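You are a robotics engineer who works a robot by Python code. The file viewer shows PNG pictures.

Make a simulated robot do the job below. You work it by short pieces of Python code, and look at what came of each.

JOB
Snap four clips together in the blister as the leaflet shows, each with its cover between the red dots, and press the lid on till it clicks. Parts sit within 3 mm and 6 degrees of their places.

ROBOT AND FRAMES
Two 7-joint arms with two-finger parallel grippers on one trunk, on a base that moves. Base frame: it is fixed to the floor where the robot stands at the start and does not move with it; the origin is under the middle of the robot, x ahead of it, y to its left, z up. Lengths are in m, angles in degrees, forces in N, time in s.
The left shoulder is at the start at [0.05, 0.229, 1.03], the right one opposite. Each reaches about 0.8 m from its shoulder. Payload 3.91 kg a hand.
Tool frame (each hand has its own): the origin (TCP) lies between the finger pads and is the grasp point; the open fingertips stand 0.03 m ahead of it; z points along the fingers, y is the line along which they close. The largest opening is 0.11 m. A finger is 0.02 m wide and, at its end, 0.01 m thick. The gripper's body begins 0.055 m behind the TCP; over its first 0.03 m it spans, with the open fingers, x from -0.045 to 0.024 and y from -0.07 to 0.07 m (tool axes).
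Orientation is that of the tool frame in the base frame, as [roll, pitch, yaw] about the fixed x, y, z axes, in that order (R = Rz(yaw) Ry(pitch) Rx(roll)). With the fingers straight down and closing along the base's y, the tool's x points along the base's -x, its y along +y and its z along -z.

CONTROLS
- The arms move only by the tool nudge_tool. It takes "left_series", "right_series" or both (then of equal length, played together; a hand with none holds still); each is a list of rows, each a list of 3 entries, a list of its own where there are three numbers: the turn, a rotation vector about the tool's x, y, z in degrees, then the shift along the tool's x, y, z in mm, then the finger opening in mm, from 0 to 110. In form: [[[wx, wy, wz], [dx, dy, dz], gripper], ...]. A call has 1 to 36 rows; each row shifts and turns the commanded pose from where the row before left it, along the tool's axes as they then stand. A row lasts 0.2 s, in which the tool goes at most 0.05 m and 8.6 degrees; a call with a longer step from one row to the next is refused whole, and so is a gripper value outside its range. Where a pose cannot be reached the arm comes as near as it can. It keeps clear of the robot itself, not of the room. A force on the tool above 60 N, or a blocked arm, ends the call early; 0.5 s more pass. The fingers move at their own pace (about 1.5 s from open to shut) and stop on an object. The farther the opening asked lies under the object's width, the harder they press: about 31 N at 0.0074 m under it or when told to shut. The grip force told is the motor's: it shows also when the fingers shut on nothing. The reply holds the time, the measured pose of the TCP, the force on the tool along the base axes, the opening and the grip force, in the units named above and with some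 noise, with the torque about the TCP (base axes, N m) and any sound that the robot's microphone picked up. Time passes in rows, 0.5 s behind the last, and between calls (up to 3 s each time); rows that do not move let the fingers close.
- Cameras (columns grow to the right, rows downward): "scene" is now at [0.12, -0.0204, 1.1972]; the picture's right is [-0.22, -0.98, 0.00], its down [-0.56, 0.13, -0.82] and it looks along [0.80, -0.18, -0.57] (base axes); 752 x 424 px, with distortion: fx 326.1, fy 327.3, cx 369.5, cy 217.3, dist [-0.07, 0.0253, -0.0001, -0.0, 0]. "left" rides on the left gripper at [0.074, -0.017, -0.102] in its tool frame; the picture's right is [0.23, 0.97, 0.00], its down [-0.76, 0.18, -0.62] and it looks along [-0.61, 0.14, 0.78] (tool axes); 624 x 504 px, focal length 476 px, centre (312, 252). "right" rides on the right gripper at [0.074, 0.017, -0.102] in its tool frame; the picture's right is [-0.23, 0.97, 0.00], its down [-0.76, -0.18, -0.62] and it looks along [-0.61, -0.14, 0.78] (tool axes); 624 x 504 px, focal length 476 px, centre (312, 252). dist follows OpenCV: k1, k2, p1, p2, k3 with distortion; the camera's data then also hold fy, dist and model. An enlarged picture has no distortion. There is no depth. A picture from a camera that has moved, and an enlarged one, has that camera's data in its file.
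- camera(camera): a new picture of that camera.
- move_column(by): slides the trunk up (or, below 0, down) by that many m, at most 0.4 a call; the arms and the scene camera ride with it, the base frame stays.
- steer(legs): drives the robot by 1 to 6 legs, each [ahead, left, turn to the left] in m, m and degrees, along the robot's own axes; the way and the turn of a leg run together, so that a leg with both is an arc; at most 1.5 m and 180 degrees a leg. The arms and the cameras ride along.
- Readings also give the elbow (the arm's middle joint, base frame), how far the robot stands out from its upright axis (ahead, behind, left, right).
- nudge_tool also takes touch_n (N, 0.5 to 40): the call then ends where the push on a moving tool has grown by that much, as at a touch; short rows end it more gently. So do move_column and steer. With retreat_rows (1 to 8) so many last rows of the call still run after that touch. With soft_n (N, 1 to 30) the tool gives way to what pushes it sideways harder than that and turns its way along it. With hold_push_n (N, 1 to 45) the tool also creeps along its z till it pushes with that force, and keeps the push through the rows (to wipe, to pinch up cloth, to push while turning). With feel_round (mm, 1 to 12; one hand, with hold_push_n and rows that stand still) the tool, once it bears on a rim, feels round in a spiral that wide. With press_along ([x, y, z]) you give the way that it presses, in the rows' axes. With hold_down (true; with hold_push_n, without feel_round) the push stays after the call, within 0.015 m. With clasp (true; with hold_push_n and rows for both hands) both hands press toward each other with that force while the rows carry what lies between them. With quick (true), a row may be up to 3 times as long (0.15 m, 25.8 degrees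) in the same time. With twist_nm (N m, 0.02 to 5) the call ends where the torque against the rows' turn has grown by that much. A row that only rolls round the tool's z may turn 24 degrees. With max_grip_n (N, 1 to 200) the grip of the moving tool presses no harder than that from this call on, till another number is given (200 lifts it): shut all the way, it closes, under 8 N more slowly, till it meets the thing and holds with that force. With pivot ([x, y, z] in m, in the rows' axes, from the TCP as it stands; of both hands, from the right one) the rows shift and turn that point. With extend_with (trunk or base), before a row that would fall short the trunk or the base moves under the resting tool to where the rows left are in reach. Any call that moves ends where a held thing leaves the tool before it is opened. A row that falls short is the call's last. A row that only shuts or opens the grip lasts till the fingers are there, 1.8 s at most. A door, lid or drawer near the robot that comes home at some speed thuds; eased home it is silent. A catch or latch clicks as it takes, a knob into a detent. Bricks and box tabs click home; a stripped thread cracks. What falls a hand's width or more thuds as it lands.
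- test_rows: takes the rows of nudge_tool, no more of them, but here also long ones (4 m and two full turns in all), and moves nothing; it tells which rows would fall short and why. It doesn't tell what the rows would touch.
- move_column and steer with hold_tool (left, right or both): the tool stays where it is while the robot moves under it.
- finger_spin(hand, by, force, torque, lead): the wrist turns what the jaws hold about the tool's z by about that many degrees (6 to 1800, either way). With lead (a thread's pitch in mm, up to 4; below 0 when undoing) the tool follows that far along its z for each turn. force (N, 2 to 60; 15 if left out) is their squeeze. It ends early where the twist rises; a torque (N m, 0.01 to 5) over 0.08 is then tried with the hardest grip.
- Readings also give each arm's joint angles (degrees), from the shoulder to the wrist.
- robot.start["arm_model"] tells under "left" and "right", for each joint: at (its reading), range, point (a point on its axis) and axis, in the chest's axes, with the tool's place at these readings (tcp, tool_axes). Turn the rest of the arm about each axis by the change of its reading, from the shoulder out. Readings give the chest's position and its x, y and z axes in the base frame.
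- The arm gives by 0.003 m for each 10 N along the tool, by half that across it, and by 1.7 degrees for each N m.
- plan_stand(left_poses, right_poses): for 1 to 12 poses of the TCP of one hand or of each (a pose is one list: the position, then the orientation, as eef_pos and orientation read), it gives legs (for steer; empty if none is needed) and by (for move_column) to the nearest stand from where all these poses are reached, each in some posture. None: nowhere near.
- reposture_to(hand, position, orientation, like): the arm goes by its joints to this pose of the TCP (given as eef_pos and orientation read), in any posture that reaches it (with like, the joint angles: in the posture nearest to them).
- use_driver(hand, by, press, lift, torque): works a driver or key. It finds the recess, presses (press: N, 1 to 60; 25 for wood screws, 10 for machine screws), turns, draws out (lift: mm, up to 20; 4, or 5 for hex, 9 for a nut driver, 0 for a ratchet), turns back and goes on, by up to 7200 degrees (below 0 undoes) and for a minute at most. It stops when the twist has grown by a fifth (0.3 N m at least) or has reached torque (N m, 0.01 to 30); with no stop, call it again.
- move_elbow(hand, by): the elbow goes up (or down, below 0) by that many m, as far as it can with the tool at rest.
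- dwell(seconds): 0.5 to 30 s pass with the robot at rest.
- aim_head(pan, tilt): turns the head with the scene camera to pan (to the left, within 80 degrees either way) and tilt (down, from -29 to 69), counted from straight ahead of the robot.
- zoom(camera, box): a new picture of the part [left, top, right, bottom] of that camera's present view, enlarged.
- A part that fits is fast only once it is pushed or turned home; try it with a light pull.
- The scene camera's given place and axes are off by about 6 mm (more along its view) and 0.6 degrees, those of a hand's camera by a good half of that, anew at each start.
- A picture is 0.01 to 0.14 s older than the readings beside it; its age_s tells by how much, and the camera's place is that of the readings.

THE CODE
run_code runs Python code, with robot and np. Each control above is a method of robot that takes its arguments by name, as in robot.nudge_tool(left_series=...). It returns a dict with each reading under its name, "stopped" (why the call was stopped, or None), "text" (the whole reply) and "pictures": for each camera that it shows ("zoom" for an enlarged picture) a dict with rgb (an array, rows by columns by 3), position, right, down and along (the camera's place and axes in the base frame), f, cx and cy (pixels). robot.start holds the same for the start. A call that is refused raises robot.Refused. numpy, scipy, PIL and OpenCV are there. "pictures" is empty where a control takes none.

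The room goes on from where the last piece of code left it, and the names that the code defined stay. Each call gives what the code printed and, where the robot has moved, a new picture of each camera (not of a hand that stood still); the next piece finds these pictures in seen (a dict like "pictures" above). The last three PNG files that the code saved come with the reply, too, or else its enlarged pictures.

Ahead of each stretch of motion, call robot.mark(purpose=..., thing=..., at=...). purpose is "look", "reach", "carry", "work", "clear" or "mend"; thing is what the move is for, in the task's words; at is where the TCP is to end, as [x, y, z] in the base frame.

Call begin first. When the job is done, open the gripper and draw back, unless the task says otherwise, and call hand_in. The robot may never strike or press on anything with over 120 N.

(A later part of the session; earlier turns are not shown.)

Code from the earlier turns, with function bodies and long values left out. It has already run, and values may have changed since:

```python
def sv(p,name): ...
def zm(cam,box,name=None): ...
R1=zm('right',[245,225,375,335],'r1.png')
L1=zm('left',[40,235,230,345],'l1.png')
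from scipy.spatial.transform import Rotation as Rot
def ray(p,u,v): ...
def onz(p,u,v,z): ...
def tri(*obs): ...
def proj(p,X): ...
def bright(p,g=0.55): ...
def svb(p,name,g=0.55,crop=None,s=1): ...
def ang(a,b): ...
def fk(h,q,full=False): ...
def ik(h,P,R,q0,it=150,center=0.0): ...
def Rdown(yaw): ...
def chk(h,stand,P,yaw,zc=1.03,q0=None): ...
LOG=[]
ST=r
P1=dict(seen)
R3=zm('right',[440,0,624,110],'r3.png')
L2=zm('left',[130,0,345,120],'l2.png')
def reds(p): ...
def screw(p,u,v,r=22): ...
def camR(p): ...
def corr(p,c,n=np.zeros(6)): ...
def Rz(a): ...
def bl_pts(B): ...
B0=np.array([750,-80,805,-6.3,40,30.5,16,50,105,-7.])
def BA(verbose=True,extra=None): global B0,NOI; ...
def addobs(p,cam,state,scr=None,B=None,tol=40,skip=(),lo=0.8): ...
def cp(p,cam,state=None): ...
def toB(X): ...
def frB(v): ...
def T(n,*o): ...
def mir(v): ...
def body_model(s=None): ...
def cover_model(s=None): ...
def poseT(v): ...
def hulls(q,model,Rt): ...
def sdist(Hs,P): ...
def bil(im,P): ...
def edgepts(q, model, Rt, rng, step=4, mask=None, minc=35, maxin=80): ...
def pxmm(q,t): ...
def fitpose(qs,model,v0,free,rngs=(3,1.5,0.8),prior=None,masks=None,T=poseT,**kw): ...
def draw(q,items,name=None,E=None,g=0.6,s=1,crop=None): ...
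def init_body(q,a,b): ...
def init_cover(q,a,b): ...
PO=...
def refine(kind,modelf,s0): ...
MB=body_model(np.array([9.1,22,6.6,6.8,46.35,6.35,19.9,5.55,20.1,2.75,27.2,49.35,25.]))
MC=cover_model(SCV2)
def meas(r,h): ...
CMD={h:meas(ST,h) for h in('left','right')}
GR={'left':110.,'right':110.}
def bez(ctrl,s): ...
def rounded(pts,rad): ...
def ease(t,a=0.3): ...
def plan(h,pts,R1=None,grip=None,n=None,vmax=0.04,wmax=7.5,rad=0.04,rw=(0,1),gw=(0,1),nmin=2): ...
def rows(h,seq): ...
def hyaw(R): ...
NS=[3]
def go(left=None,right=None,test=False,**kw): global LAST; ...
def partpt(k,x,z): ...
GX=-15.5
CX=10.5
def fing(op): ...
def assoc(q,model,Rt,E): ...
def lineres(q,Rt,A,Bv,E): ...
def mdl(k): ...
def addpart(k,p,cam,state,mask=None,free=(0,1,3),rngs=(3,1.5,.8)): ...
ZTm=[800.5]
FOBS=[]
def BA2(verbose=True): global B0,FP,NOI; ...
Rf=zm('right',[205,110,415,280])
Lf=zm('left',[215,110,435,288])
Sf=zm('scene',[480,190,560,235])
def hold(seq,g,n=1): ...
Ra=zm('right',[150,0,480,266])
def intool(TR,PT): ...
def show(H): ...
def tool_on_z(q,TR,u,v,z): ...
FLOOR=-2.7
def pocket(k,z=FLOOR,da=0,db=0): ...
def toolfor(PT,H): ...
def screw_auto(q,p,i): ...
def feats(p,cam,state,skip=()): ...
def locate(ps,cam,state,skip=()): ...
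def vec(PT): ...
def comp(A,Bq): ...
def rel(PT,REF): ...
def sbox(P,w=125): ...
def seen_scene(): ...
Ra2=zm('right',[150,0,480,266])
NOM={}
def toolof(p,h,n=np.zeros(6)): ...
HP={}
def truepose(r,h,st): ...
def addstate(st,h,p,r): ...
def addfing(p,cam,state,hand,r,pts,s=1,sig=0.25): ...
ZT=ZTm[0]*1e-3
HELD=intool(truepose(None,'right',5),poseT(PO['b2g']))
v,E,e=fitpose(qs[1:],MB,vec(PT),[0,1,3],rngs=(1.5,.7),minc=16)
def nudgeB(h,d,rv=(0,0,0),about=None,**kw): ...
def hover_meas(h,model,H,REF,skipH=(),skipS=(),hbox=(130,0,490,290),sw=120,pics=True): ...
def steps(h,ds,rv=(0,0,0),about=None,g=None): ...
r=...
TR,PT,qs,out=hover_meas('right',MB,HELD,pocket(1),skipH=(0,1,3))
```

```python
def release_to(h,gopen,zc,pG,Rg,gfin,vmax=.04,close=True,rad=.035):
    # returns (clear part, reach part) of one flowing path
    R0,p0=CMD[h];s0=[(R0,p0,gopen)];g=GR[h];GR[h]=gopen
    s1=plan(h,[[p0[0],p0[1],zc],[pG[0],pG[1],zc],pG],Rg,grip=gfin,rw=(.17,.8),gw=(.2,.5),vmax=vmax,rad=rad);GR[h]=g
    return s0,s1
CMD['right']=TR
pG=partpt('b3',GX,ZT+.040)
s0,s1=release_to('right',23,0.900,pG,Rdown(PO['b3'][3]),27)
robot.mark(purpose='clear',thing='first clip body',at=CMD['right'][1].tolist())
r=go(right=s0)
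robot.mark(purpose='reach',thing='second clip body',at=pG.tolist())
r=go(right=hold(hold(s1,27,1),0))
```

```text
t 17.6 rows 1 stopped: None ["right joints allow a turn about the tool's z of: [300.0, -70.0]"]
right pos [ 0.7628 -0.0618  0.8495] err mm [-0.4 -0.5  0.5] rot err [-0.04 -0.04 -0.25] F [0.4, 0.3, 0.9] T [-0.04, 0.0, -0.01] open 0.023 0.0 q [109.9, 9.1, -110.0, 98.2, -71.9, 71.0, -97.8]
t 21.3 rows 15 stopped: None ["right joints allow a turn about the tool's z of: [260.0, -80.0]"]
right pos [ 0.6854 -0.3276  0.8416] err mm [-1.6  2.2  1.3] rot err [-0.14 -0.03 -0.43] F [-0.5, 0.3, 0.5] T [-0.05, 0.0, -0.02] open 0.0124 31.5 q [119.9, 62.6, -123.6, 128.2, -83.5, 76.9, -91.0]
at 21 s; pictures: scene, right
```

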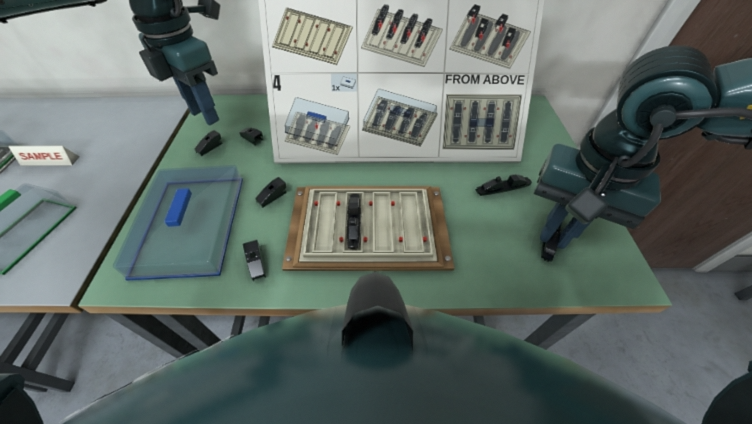

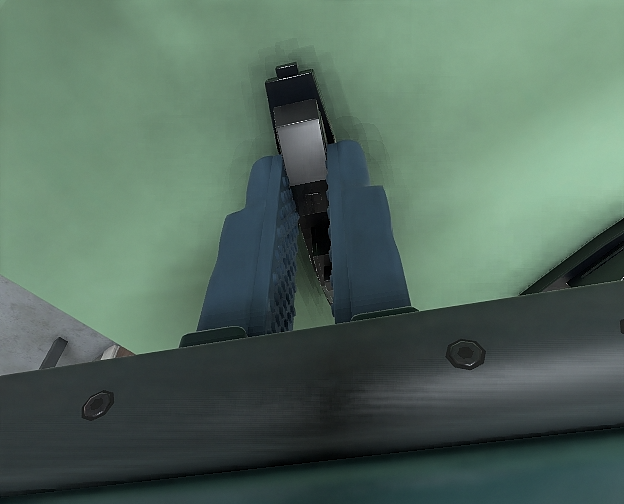

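```python
def grip_meas(h,k,model,hbox=(170,30,440,320),sw=110,guess=None):
    st=NS[0];Hz=zm(h,hbox);Sb=zm('scene',[278,178,460,280]);locate([Sb],'scene',st);addstate(st,h,Hz,LAST)
    c=poseT(PO[k]);Sz=zm('scene',sbox(c[1]+c[0]@[0.024 if model is MC else 0,0,.008],sw));qs=cp(Sz,'scene',st)
    R,t=toolof(Hz,h);Rm,tm=meas(LAST,h);n=np.r_[(tm-t)*500,np.degrees(Rot.from_matrix(Rm@R.T).as_rotvec())*.5];NOI[(st,h)]=n
    TR=toolof(Hz,h,n);v0=PO[k].copy();v0[2]=ZT*1e3
    Rp,tp=poseT(v0);gp=TR[0].T@(tp+Rp@[(GX if model is MB else CX)*1e-3,0,0]-TR[1]);v0[:2]-=(TR[0][:2,1]*gp[1])*1e3
    vh,Eh,e=fitpose([cp(Hz,h,st)],model,v0,[0,1,3],rngs=(2.5,1.2,.7),minc=16);print('hand ',(vh-PO[k])[:4].round(2),len(Eh[0]),round(e,3))
    H=intool(TR,poseT(vh));print('in tool',*show(H));draw(cp(Hz,h,st),[(model,poseT(vh))],'a.png',E=Eh[0],s=1.4)
    try:
        vs,Es,e=fitpose([qs],model,v0,[0,1,3],rngs=(2.5,1.2,.7),minc=16);print('scene',(vs-PO[k])[:4].round(2),len(Es[0]),round(e,3));draw(qs,[(model,poseT(vs))],'b.png',E=Es[0],s=1.2)
    except Exception as ex:print(ex)
    print('tool',TR[1],'from cmd',((TR[1]-CMD[h][1])*1e3).round(2))
    return TR,H
TR,HELD=grip_meas('right','b3',MB)
```

```text
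scene [0, 1, 2, 3, 4, 5, 6, 7, 8, 9, 10, 11] [0.09 0.09 0.06 0.03 0.07 0.09 0.07 0.06 0.09 0.03 0.05 0.04]
 noise [ 0.38  0.05 -0.1   0.    0.03  0.  ]
hand  [ 0.77  0.03 -0.17  0.18] 114 0.139
in tool [-18.01  -0.21  41.25] [-179.91   -0.09  179.47]
scene [ 1.24 -0.71 -0.17  0.4 ] 63 0.115
tool [ 0.6858 -0.328   0.8415] from cmd [-1.14  1.79  1.22]
at 21 s; pictures: a.png, b.png
```

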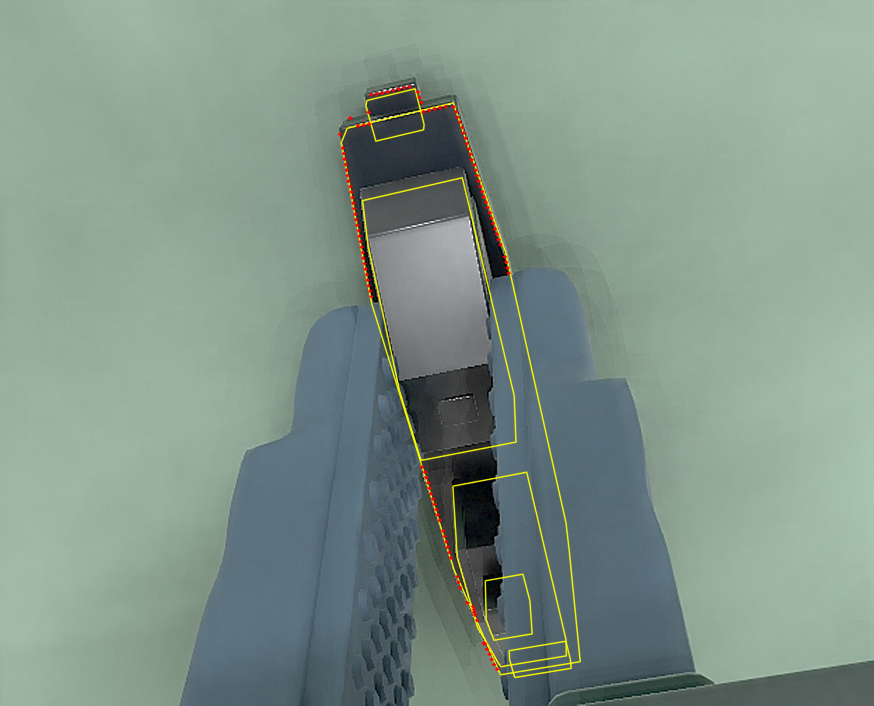

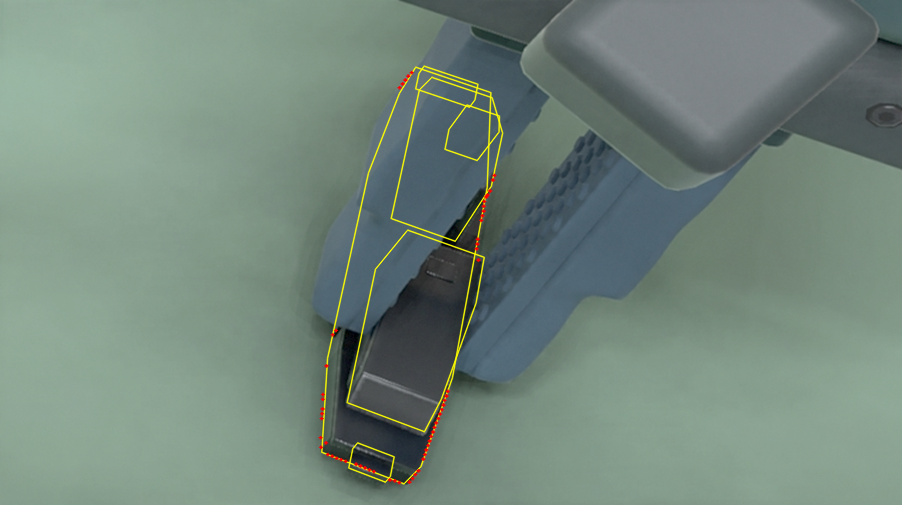

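```python
HELD=(HELD[0],HELD[1]+[0.0006,0,0])
def carry(h,PT,H,zc,vmax=.04,still=2,rw=(.15,.85),rad=.035):
    Rt,pt=toolfor(PT,H);p0=CMD[h][1]
    return hold(plan(h,[[p0[0],p0[1],zc],[pt[0],pt[1],zc],pt],Rt,rw=rw,vmax=vmax,rad=rad),GR[h],still)
CMD['right']=TR
seq=carry('right',pocket(0,FLOOR+10),HELD,0.905)
robot.mark(purpose='carry',thing='second clip body to the first pocket',at=seq[-1][1].tolist())
r=go(right=seq)
TR,PT,qs,out=hover_meas('right',MB,HELD,pocket(0))
```

```text
t 24.8 rows 17 stopped: None ["right joints allow a turn about the tool's z of: [250.0, -80.0]"]
right pos [ 0.7322 -0.0172  0.8608] err mm [-2.6  0.1 -0.6] rot err [-0.11  0.01  0.13] F [-0.4, 0.2, -0.6] T [0.02, 0.03, -0.01] open 0.0124 31.2 q [112.0, 2.2, -107.8, 98.3, -69.8, 71.5, -90.6]
  right [2, 4, 6, 8, 9] [0.06 0.06 0.19 0.02 0.09]
  right [1, 2, 8] [0.14 0.07 0.03]
 noise [ 0.02  0.94  0.44  0.03  0.05 -0.1 ]
  scene [2, 3, 4, 5, 6, 7, 9, 10, 11] [0.06 0.01 0.04 0.04 0.03 0.07 0.01 0.02 0.04]
 noise [ 0.18 -0.07 -0.2   0.02 -0.01 -0.  ]
tool [ 0.733  -0.0173  0.8602] from cmd [-1.79 -0.22 -1.22]
predicted [-1.68 -0.2   8.83 -0.04 -0.15  0.16]
 seen a [-1.31 -0.23  0.07] 113 0.127
 seen b [-1.11  0.19 -0.47] 89 0.246
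at 25 s; pictures: scene, right, a.png, b.png
```

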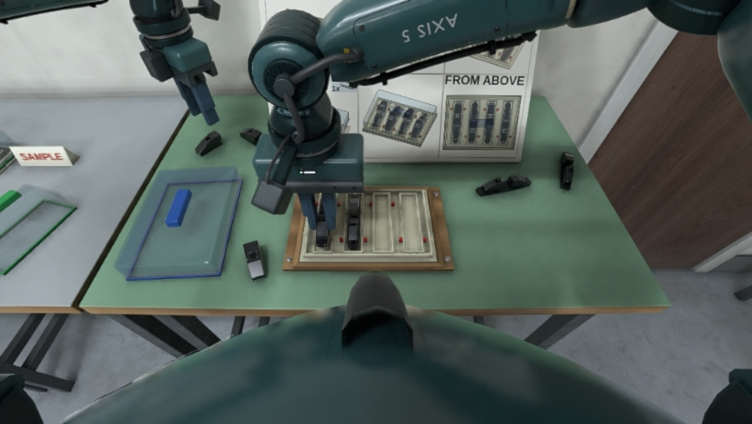

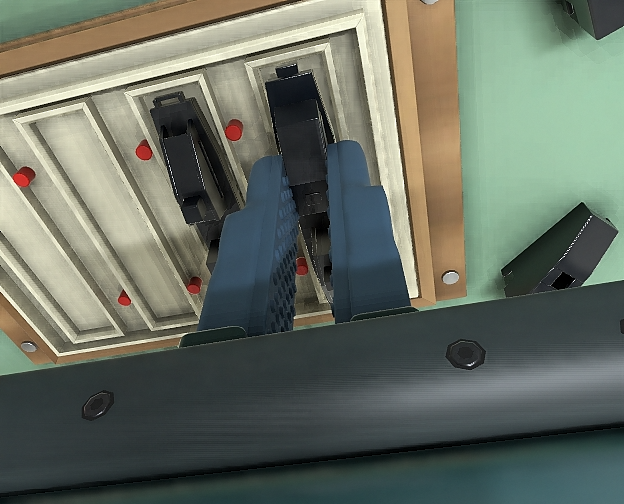

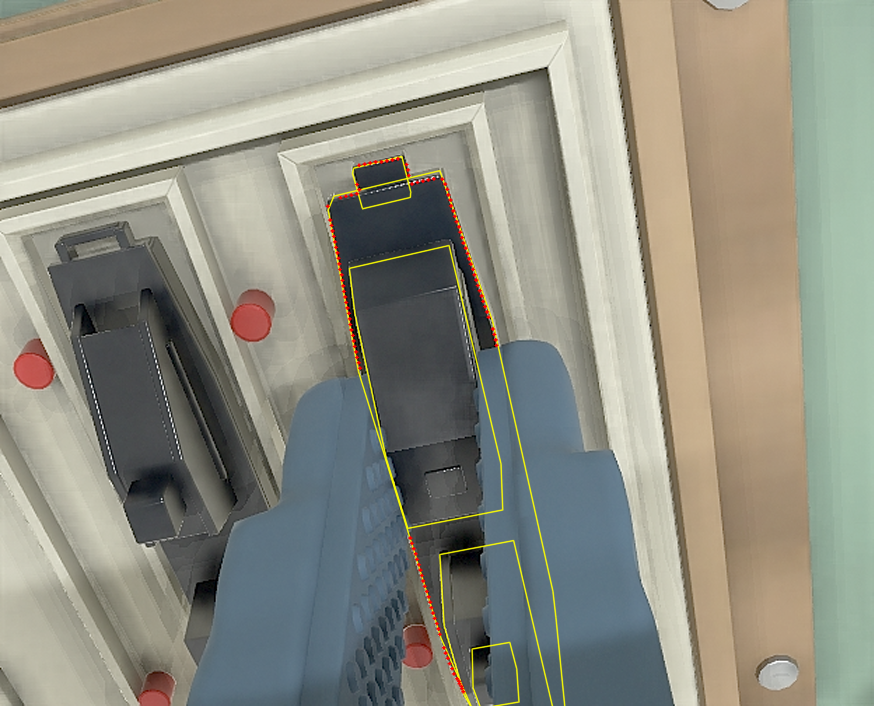

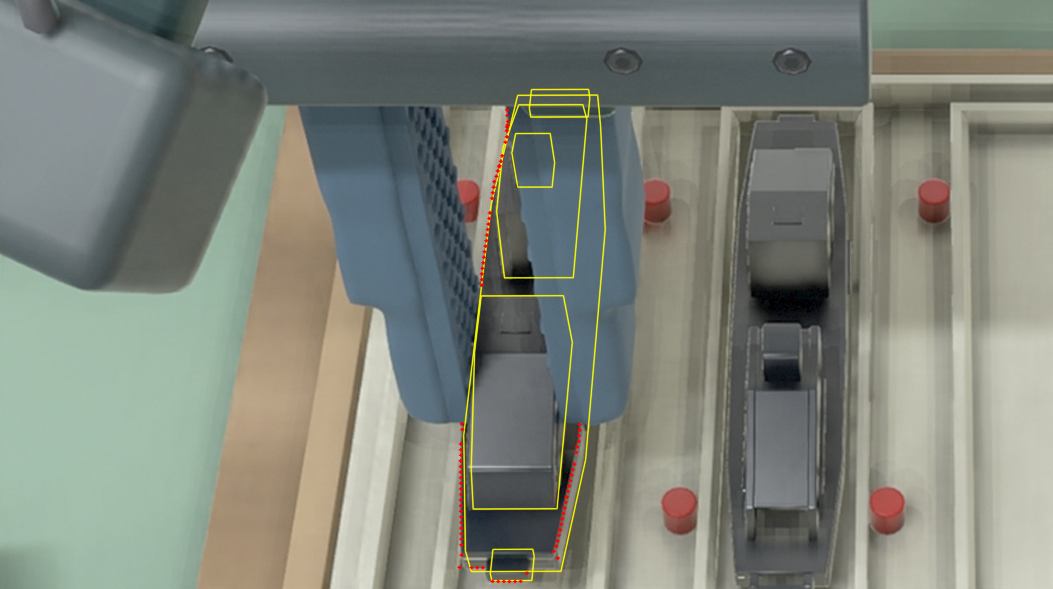

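```python
robot.mark(purpose='carry',thing='second clip body into the first pocket',at=toolfor(pocket(0),HELD)[1].tolist())
r=go(right=steps('right',[(1.6,.1,-1.5),(0,0,-1.5),(0,0,-1),(0,0,-1.5),(0,0,-1.5),(0,0,-1.5),(0,0,-1),(0,0,-1),(0,0,-1),(0,0,-1)],(0,.1,0),PT[1]),touch_n=5)
TR,PT,qs,out=hover_meas('right',MB,HELD,pocket(0))
```

```text
t 27.5 rows 10 stopped: stopped in row 10 (right hand): the force on the tool changed by as much as was asked; the commanded pose now lies on the row's line, as far along as the tool got ["right joints allow a turn about the tool's z of: [250.0, -80.0]", "stopped in row 10 (right hand): the force on the tool changed by as much as was asked; the commanded pose now lies on the row's line, as far along as the tool got"]
right pos [ 0.734  -0.0178  0.8498] err mm [-2.5 -0.4  0.9] rot err [-0.02 -0.11  0.03] F [-0.1, 0.2, 0.9] T [0.01, -0.03, 0.02] open 0.0124 30.5 q [110.9, 2.0, -108.6, 98.1, -70.8, 70.7, -90.4]
  right [2, 4, 8, 9] [0.04 0.16 0.03 0.06]
  right [2] [0.05]
 noise [-0.43 -0.55 -0.27  0.05  0.05 -0.15]
  scene [2, 3, 5, 6, 7, 9, 10, 11] [0.02 0.   0.06 0.05 0.1  0.06 0.02 0.06]
 noise [ 0.14 -0.1  -0.26  0.03 -0.01 -0.  ]
tool [ 0.7349 -0.0175  0.8504] from cmd [-1.6  -0.26  1.44]
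predicted [ 0.19 -0.11 -0.98  0.01 -0.16  0.14]
 seen a [ 0.65 -0.25 -0.01] 113 0.165
 seen b [ 0.48  0.38 -1.16] 101 0.432
at 28 s; pictures: scene, right, a.png, b.png
```

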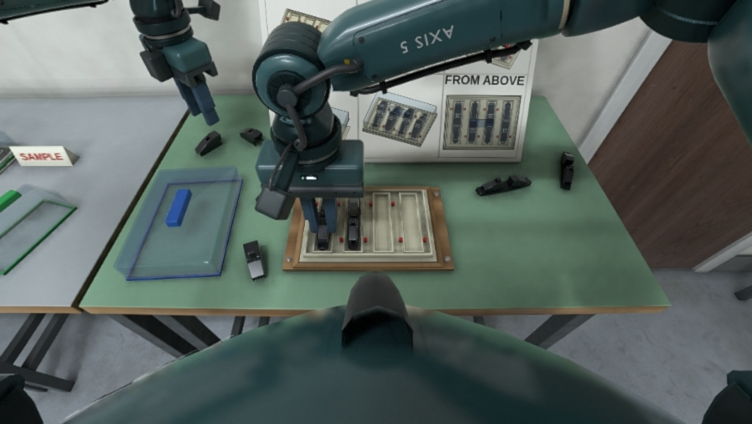

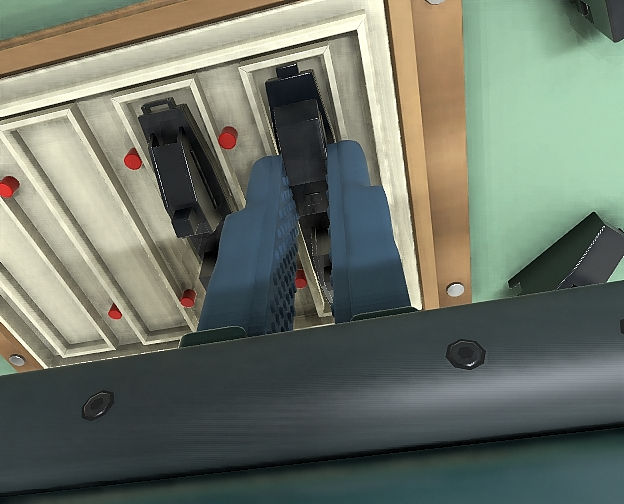

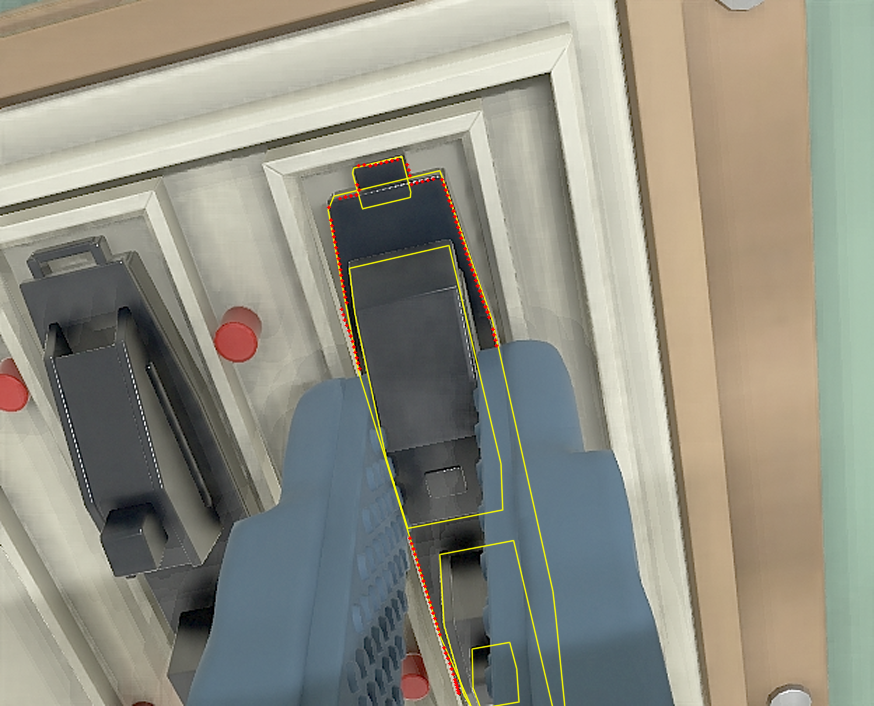

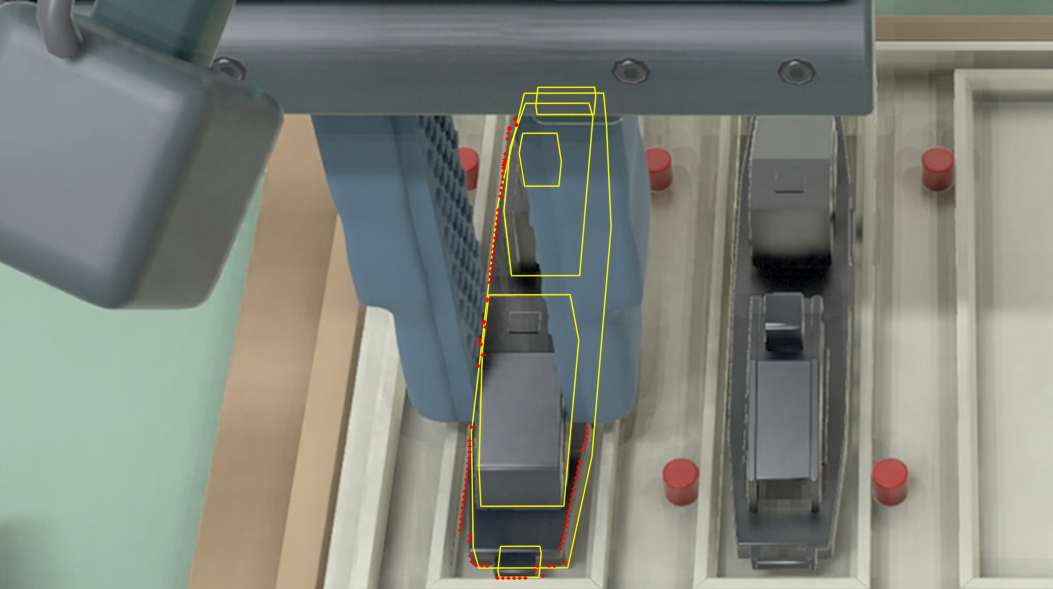

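```python
CMD['right']=TR
pG=partpt('b4',GX,ZT+.040)
s0,s1=release_to('right',23,0.902,pG,Rdown(PO['b4'][3]-180),27,vmax=.045)
robot.mark(purpose='clear',thing='second clip body',at=CMD['right'][1].tolist())
r=go(right=s0)
robot.mark(purpose='reach',thing='third clip body',at=pG.tolist())
r=go(right=hold(hold(s1,27,1),0))
TR,HELD=grip_meas('right','b4',MB,hbox=(130,0,490,290))
```

```text
t 28.2 rows 1 stopped: None ["right joints allow a turn about the tool's z of: [250.0, -80.0]"]
right pos [ 0.734  -0.0178  0.8498] err mm [-0.9 -0.3 -0.6] rot err [-0.19  0.27 -0.01] F [0.2, 0.0, 0.3] T [0.01, 0.02, 0.0] open 0.0227 0.0 q [110.8, 2.0, -108.5, 97.9, -70.7, 70.8, -90.7]
t 32.6 rows 19 stopped: None ["right joints allow a turn about the tool's z of: [300.0, -40.0]"]
right pos [ 0.8391 -0.4337  0.8389] err mm [ 0.1 -0.6 -1.4] rot err [-0.16  0.54  0.15] F [-0.4, 1.1, 1.4] T [-0.02, 0.02, -0.01] open 0.0119 30.9 q [108.6, 51.7, -118.1, 84.3, -77.0, 78.7, -129.8]
  scene [0, 1, 2, 3, 4, 5, 6, 7, 8, 9, 10, 11] [0.06 0.13 0.02 0.04 0.01 0.04 0.01 0.07 0.11 0.06 0.08 0.07]
 noise [ 0.29  0.01 -0.06  0.    0.02 -0.  ]
hand  [-1.49 -0.96  0.1   0.49] 140 0.135
in tool [16.77 -0.29 38.77] [179.62  -0.43  -0.23]
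scene [-1.54 -0.61  0.1   1.1 ] 90 0.18
tool [ 0.8392 -0.4343  0.839 ] from cmd [ 0.18 -1.15 -1.36]
at 33 s; pictures: scene, right, a.png, b.png
```

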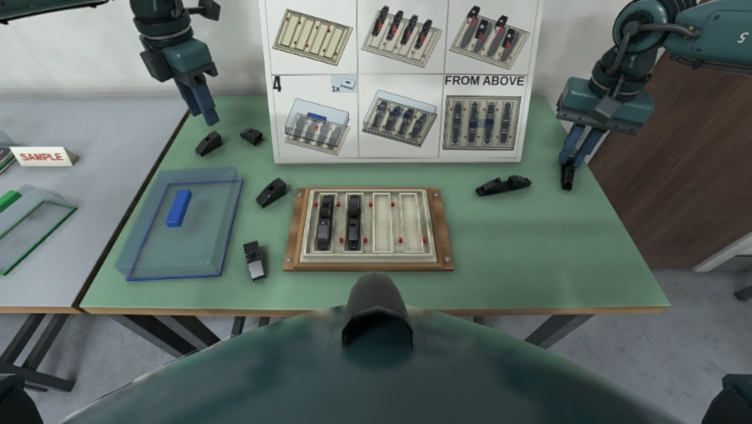

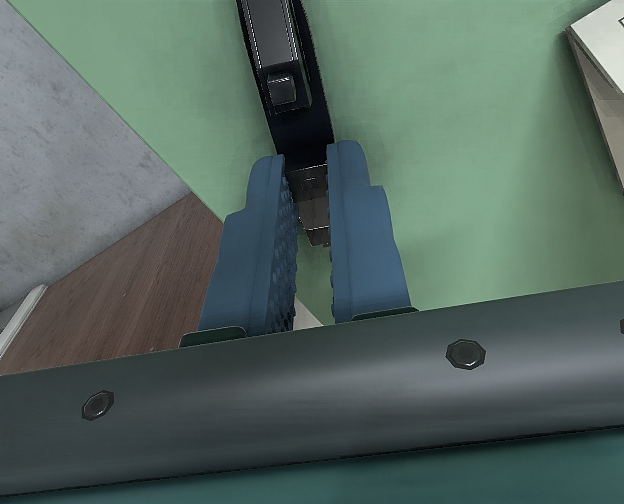

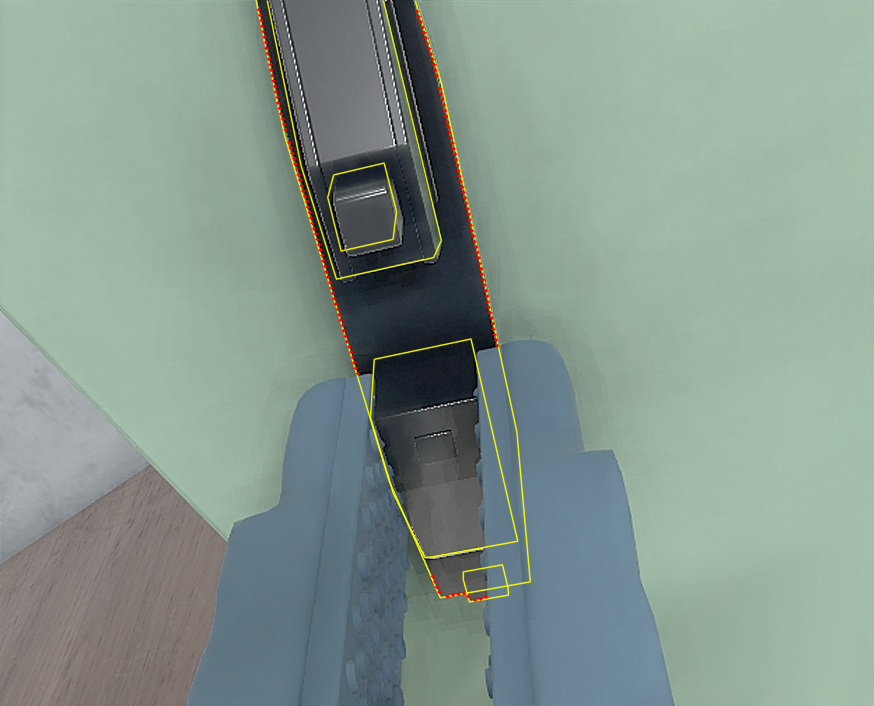

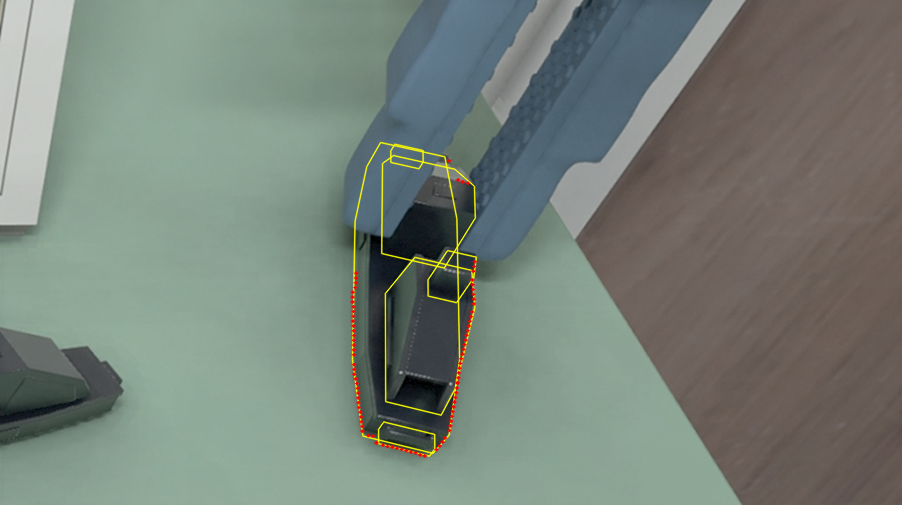

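```python
HELD=(HELD[0],HELD[1]+[-0.0004,0,0])
CMD['right']=TR
seq=carry('right',pocket(3,FLOOR+10),HELD,0.90)
robot.mark(purpose='carry',thing='third clip body to the fourth pocket',at=seq[-1][1].tolist())
r=go(right=seq)
TR,PT,qs,out=hover_meas('right',MB,HELD,pocket(3))
```

```text
t 35.9 rows 16 stopped: None ["right joints allow a turn about the tool's z of: [300.0, -70.0]"]
right pos [ 0.7569 -0.1394  0.8604] err mm [0.9 1.3 1.6] rot err [-0.05 -0.22 -0.17] F [-0.4, -0.1, 0.7] T [-0.03, 0.03, -0.02] open 0.0119 31.0 q [111.7, 22.9, -110.8, 107.2, -73.6, 73.7, -101.7]
  right [4, 5] [0.05 0.07]
  right [4, 5] [0.04 0.04]
 noise [-0.03 -0.1  -1.13  0.01  0.04 -0.06]
  scene [0, 1, 2, 3, 4, 5, 6, 7, 8, 9, 10, 11] [0.08 0.11 0.02 0.04 0.04 0.07 0.04 0.06 0.07 0.05 0.08 0.1 ]
 noise [ 0.42 -0.28 -0.12  0.04  0.02  0.01]
tool [ 0.7574 -0.1394  0.8609] from cmd [1.27 1.45 2.02]
predicted [ 1.43  1.43 11.95 -0.05 -0.23 -0.03]
 seen a [1.31 1.45 0.06] 150 0.145
 seen b [0.67 1.43 0.66] 118 0.29
at 36 s; pictures: scene, right, a.png, b.png
```

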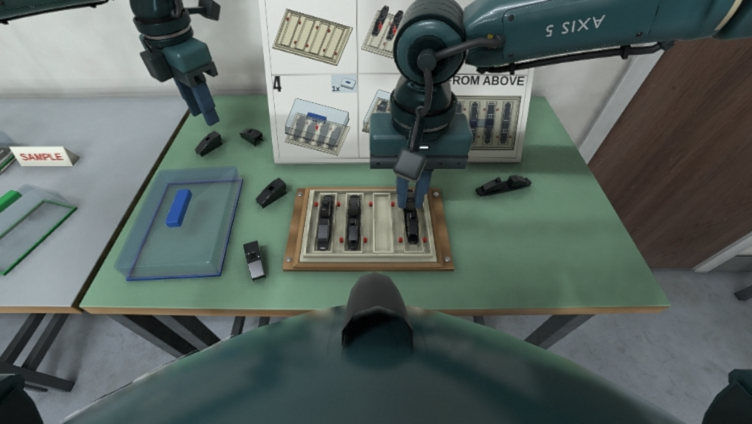

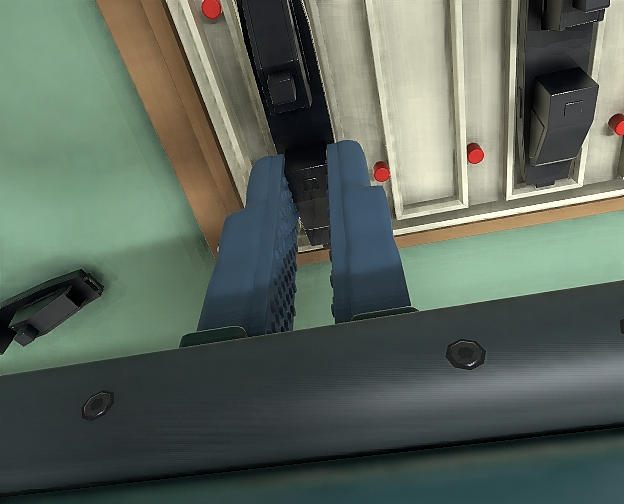

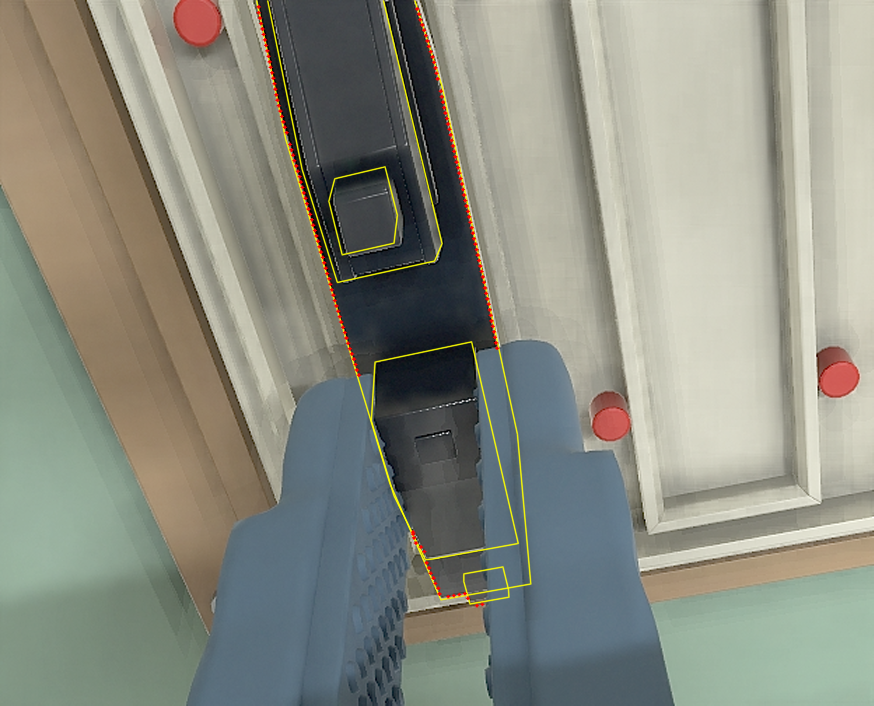

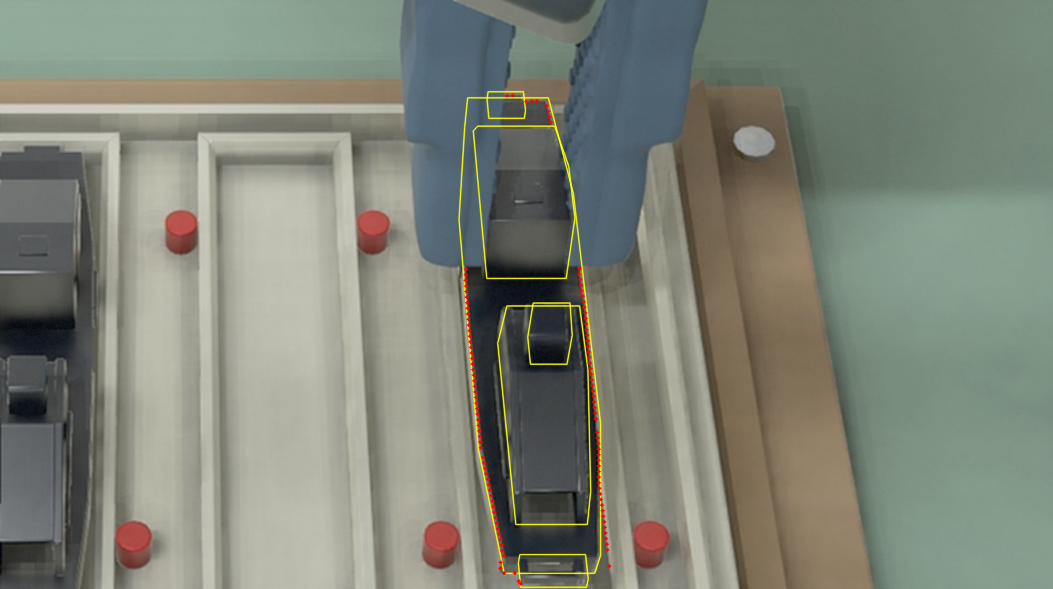

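```python
robot.mark(purpose='carry',thing='third clip body into the fourth pocket',at=toolfor(pocket(3),HELD)[1].tolist())
r=go(right=steps('right',[(-1.2,-1.4,-2.5),(0,0,-2.5),(0,0,-2),(0,0,-1.5),(0,0,-1.5),(0,0,-1.5),(0,0,-1),(0,0,-1),(0,0,-1),(0,0,-1)],(0,.2,0),PT[1]),touch_n=5)
TR,PT,qs,out=hover_meas('right',MB,HELD,pocket(3))
```

```text
t 38.2 rows 10 stopped: stopped in row 9 (right hand): the force on the tool changed by as much as was asked; the commanded pose now lies on the row's line, as far along as the tool got ["right joints allow a turn about the tool's z of: [300.0, -70.0]", "stopped in row 9 (right hand): the force on the tool changed by as much as was asked; the commanded pose now lies on the row's line, as far along as the tool got"]
right pos [ 0.7556 -0.1399  0.8513] err mm [0.8 2.1 8. ] rot err [-0.07 -0.42 -0.17] F [0.1, -0.1, 1.7] T [-0.01, 0.03, -0.02] open 0.0119 31.5 q [111.6, 22.8, -112.3, 107.7, -74.2, 72.2, -101.4]
  right [4, 5, 7] [0.22 0.17 0.07]
  right [5, 7] [0.18 0.1 ]
 noise [-0.72  0.51 -0.28  0.04 -0.03 -0.41]
  scene [0, 1, 2, 3, 4, 5, 6, 7, 8, 9, 10, 11] [0.06 0.09 0.07 0.05 0.07 0.09 0.06 0.03 0.1  0.1  0.09 0.07]
 noise [ 0.46 -0.34 -0.08  0.04  0.04  0.02]
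tool [ 0.7565 -0.1409  0.8496] from cmd [1.64 1.25 6.3 ]
predicted [ 0.71 -0.08  0.68 -0.05 -0.22 -0.38]
 seen a [ 1.16 -0.18 -0.63] 151 0.192
 seen b [ 2.86 -0.15  0.6 ] 118 0.324
at 38 s; pictures: scene, right, a.png, b.png
```

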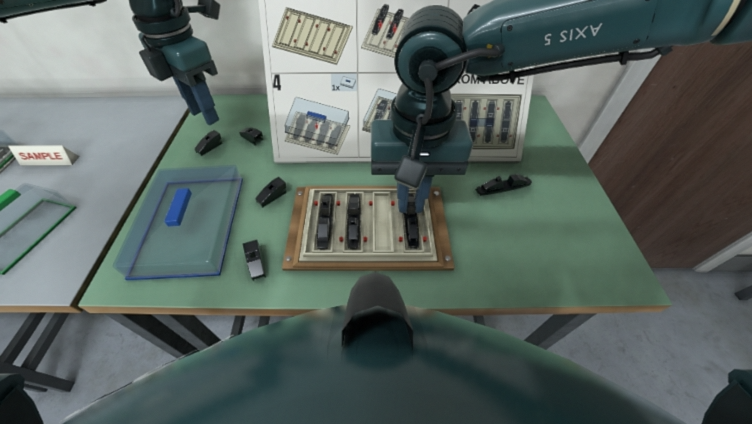

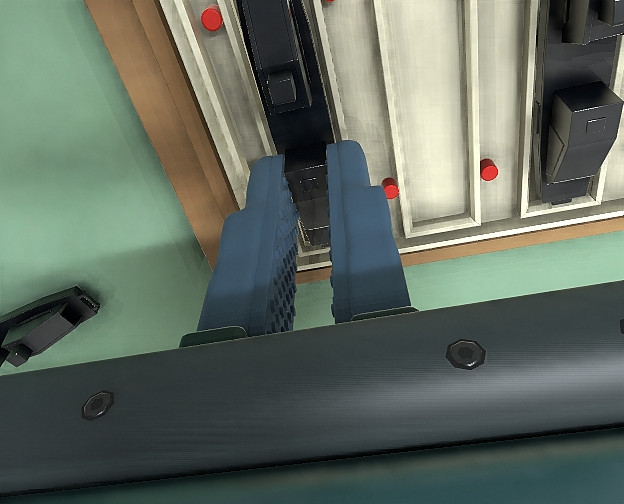

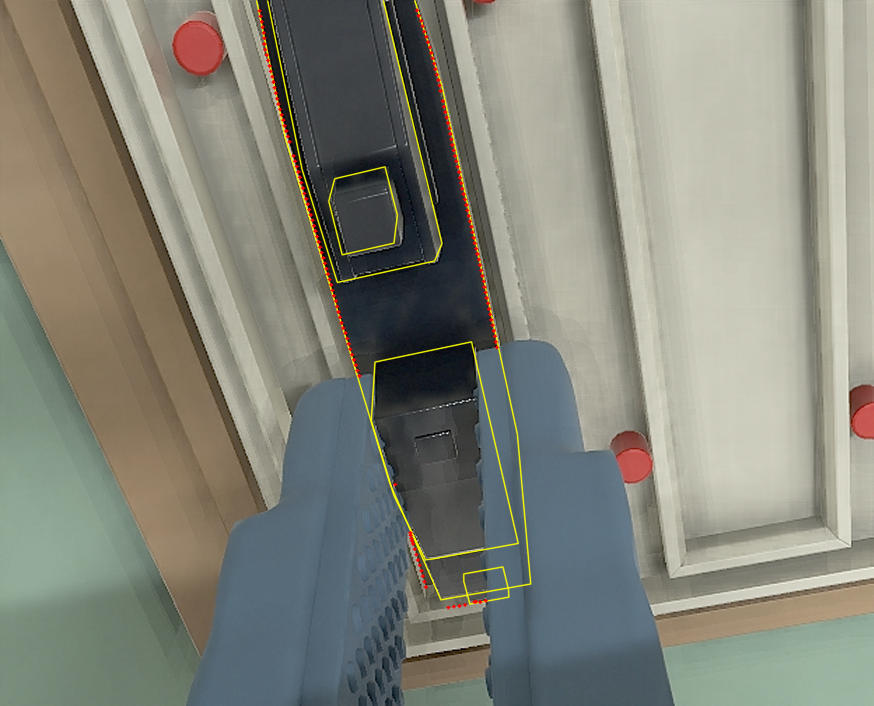

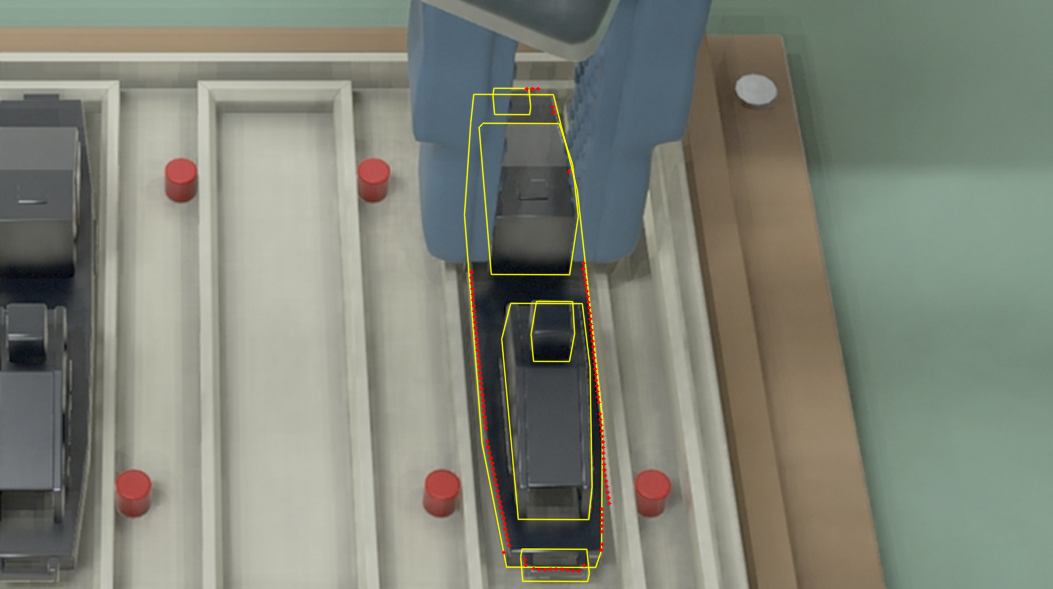

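```python
CMD['right']=TR
r=go(right=steps('right',[(-.8,0,0),(0,0,-.7),(0,0,-.7),(0,0,-.7),(0,0,-.7),(0,0,-.7),(0,0,-.7)]),touch_n=5)
TR,PT,qs,out=hover_meas('right',MB,HELD,pocket(3))
```

```text
t 39.8 rows 7 stopped: stopped in row 6 (right hand): the force on the tool changed by as much as was asked; the commanded pose now lies on the row's line, as far along as the tool got ["right joints allow a turn about the tool's z of: [300.0, -70.0]", "stopped in row 6 (right hand): the force on the tool changed by as much as was asked; the commanded pose now lies on the row's line, as far along as the tool got"]
right pos [ 0.7556 -0.1404  0.85  ] err mm [-0.1  0.4  4.6] rot err [ 0.03 -0.01  0.22] F [-0.1, 1.1, 0.2] T [0.0, 0.03, 0.02] open 0.0119 30.8 q [111.6, 22.8, -112.2, 107.9, -74.2, 72.2, -101.2]
  right [4, 5, 7] [0.23 0.27 0.07]
  right [5, 7] [0.19 0.12]
 noise [-0.19  0.1  -0.68  0.02 -0.04 -0.45]
  scene [0, 1, 2, 3, 4, 5, 6, 7, 8, 9, 10, 11] [0.08 0.08 0.03 0.07 0.05 0.09 0.07 0.   0.12 0.09 0.13 0.1 ]
 noise [ 0.52 -0.41 -0.08  0.04  0.05  0.03]
tool [ 0.7553 -0.1407  0.8496] from cmd [-0.39  0.05  4.22]
predicted [-0.47 -0.02  0.7  -0.07 -0.23 -0.44]
 seen a [ 0.22 -0.13 -0.72] 150 0.206
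 seen b [-0.71 -0.31 -0.19] 120 0.442
at 40 s; pictures: scene, a.png, b.png
```

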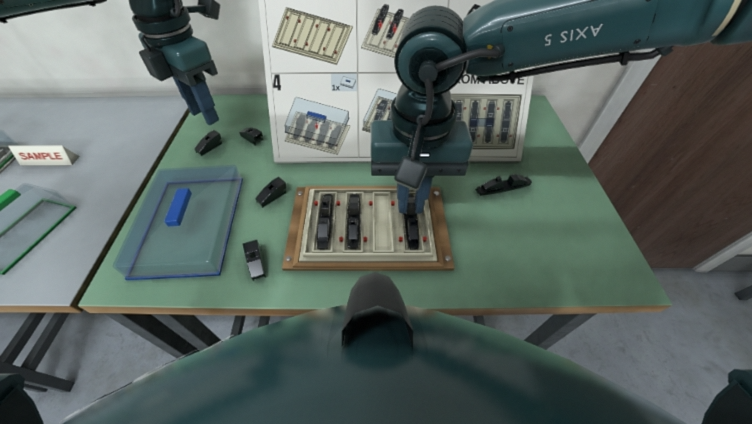

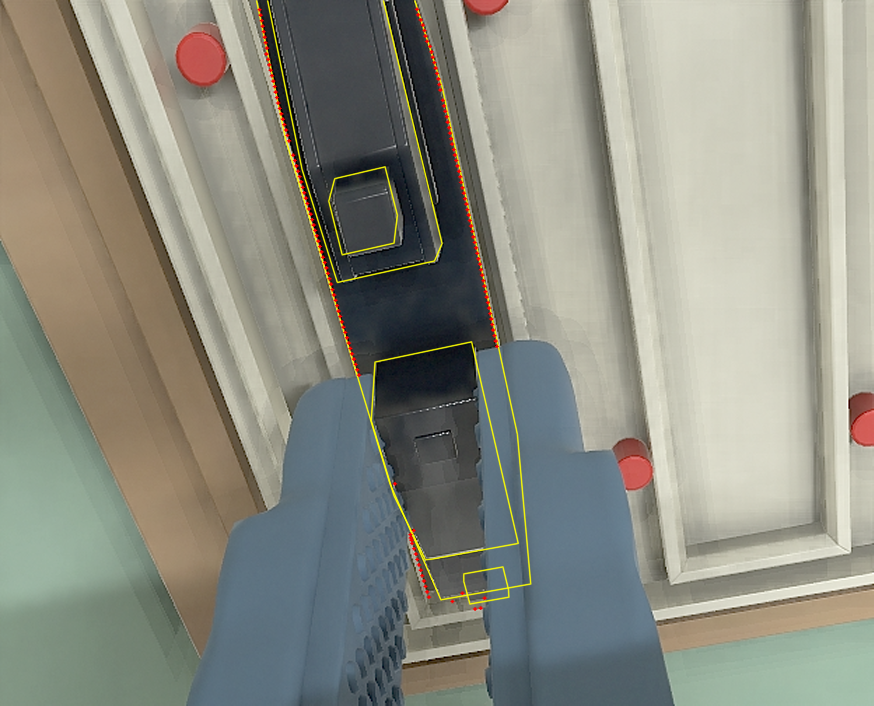

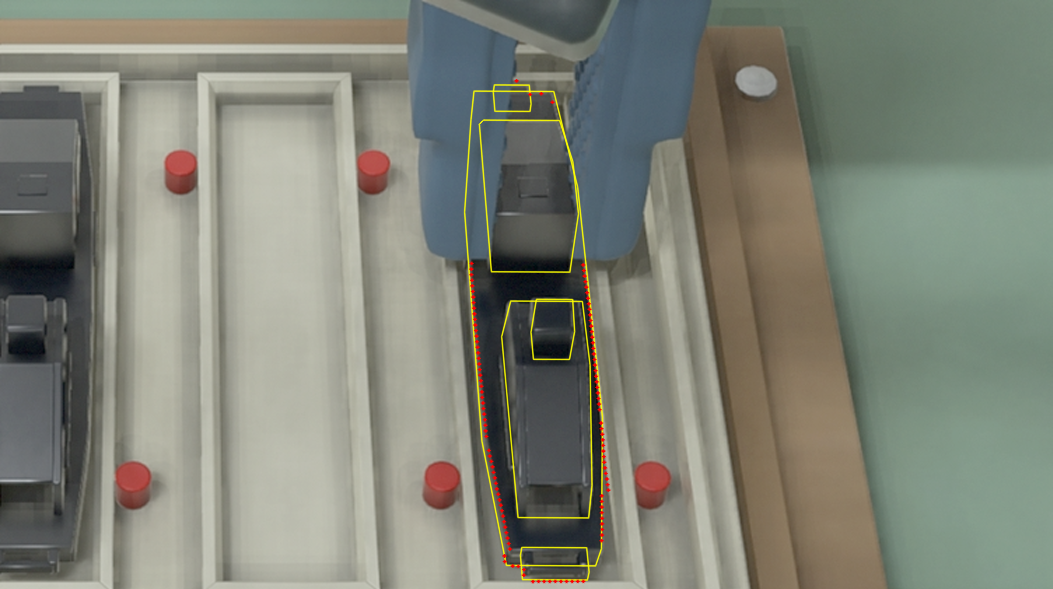

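```python
CMD['right']=TR
pG=partpt('b1',GX,ZT+.040)
s0,s1=release_to('right',23,0.897,pG,Rdown(PO['b1'][3]-180),27,vmax=.045)
print(len(s1),[ (toB(s[1]).round(0).tolist(),round(hyaw(s[0]))) for s in s1[::2]])
robot.mark(purpose='clear',thing='third clip body',at=CMD['right'][1].tolist())
r=go(right=s0)
robot.mark(purpose='reach',thing='fourth clip body',at=pG.tolist())
r=go(right=hold(hold(s1,27,1),0))
TR,HELD=grip_meas('right','b1',MB,hbox=(130,0,490,290))
```

```text
20 [([16.0, -60.0, 38.0], -7), ([16.0, -60.0, 51.0], -7), ([19.0, -67.0, 74.0], -11), ([30.0, -98.0, 84.0], -24), ([43.0, -133.0, 84.0], -39), ([56.0, -168.0, 84.0], -54), ([70.0, -203.0, 84.0], -68), ([80.0, -230.0, 66.0], -80), ([80.0, -232.0, 41.0], -81), ([80.0, -232.0, 29.0], -81)]
t 40.4 rows 1 stopped: None ["right joints allow a turn about the tool's z of: [300.0, -70.0]"]
right pos [ 0.7556 -0.1404  0.85  ] err mm [0.3 0.3 0.4] rot err [0.06 0.1  0.27] F [-0.8, -0.3, -0.3] T [-0.01, -0.02, 0.0] open 0.023 0.1 q [111.6, 22.8, -112.2, 107.9, -74.2, 72.2, -101.2]
t 45.4 rows 22 stopped: None ["right joints allow a turn about the tool's z of: [230.0, -110.0]"]
right pos [ 0.8003 -0.317   0.84  ] err mm [-0.8  1.9 -0.3] rot err [0.38 0.16 0.33] F [-0.3, 0.3, 1.1] T [-0.01, 0.02, 0.03] open 0.0119 31.3 q [115.8, 44.3, -124.7, 102.1, -74.4, 71.0, -56.0]
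  scene [0, 1, 2, 3, 4, 5, 6, 7, 8, 9, 10, 11] [0.1  0.12 0.02 0.06 0.06 0.07 0.06 0.03 0.13 0.06 0.13 0.1 ]
 noise [ 0.44 -0.24 -0.02  0.02  0.04  0.02]
hand  [-0.69 -0.06  0.04  0.62] 152 0.078
in tool [14.2  -0.34 38.8 ] [179.99  -0.4   -0.23]
scene [ 0.04  0.11  0.04 -0.01] 136 0.135
tool [ 0.8007 -0.3179  0.839 ] from cmd [-0.41  1.03 -1.31]
at 45 s; pictures: scene, right, a.png, b.png
```

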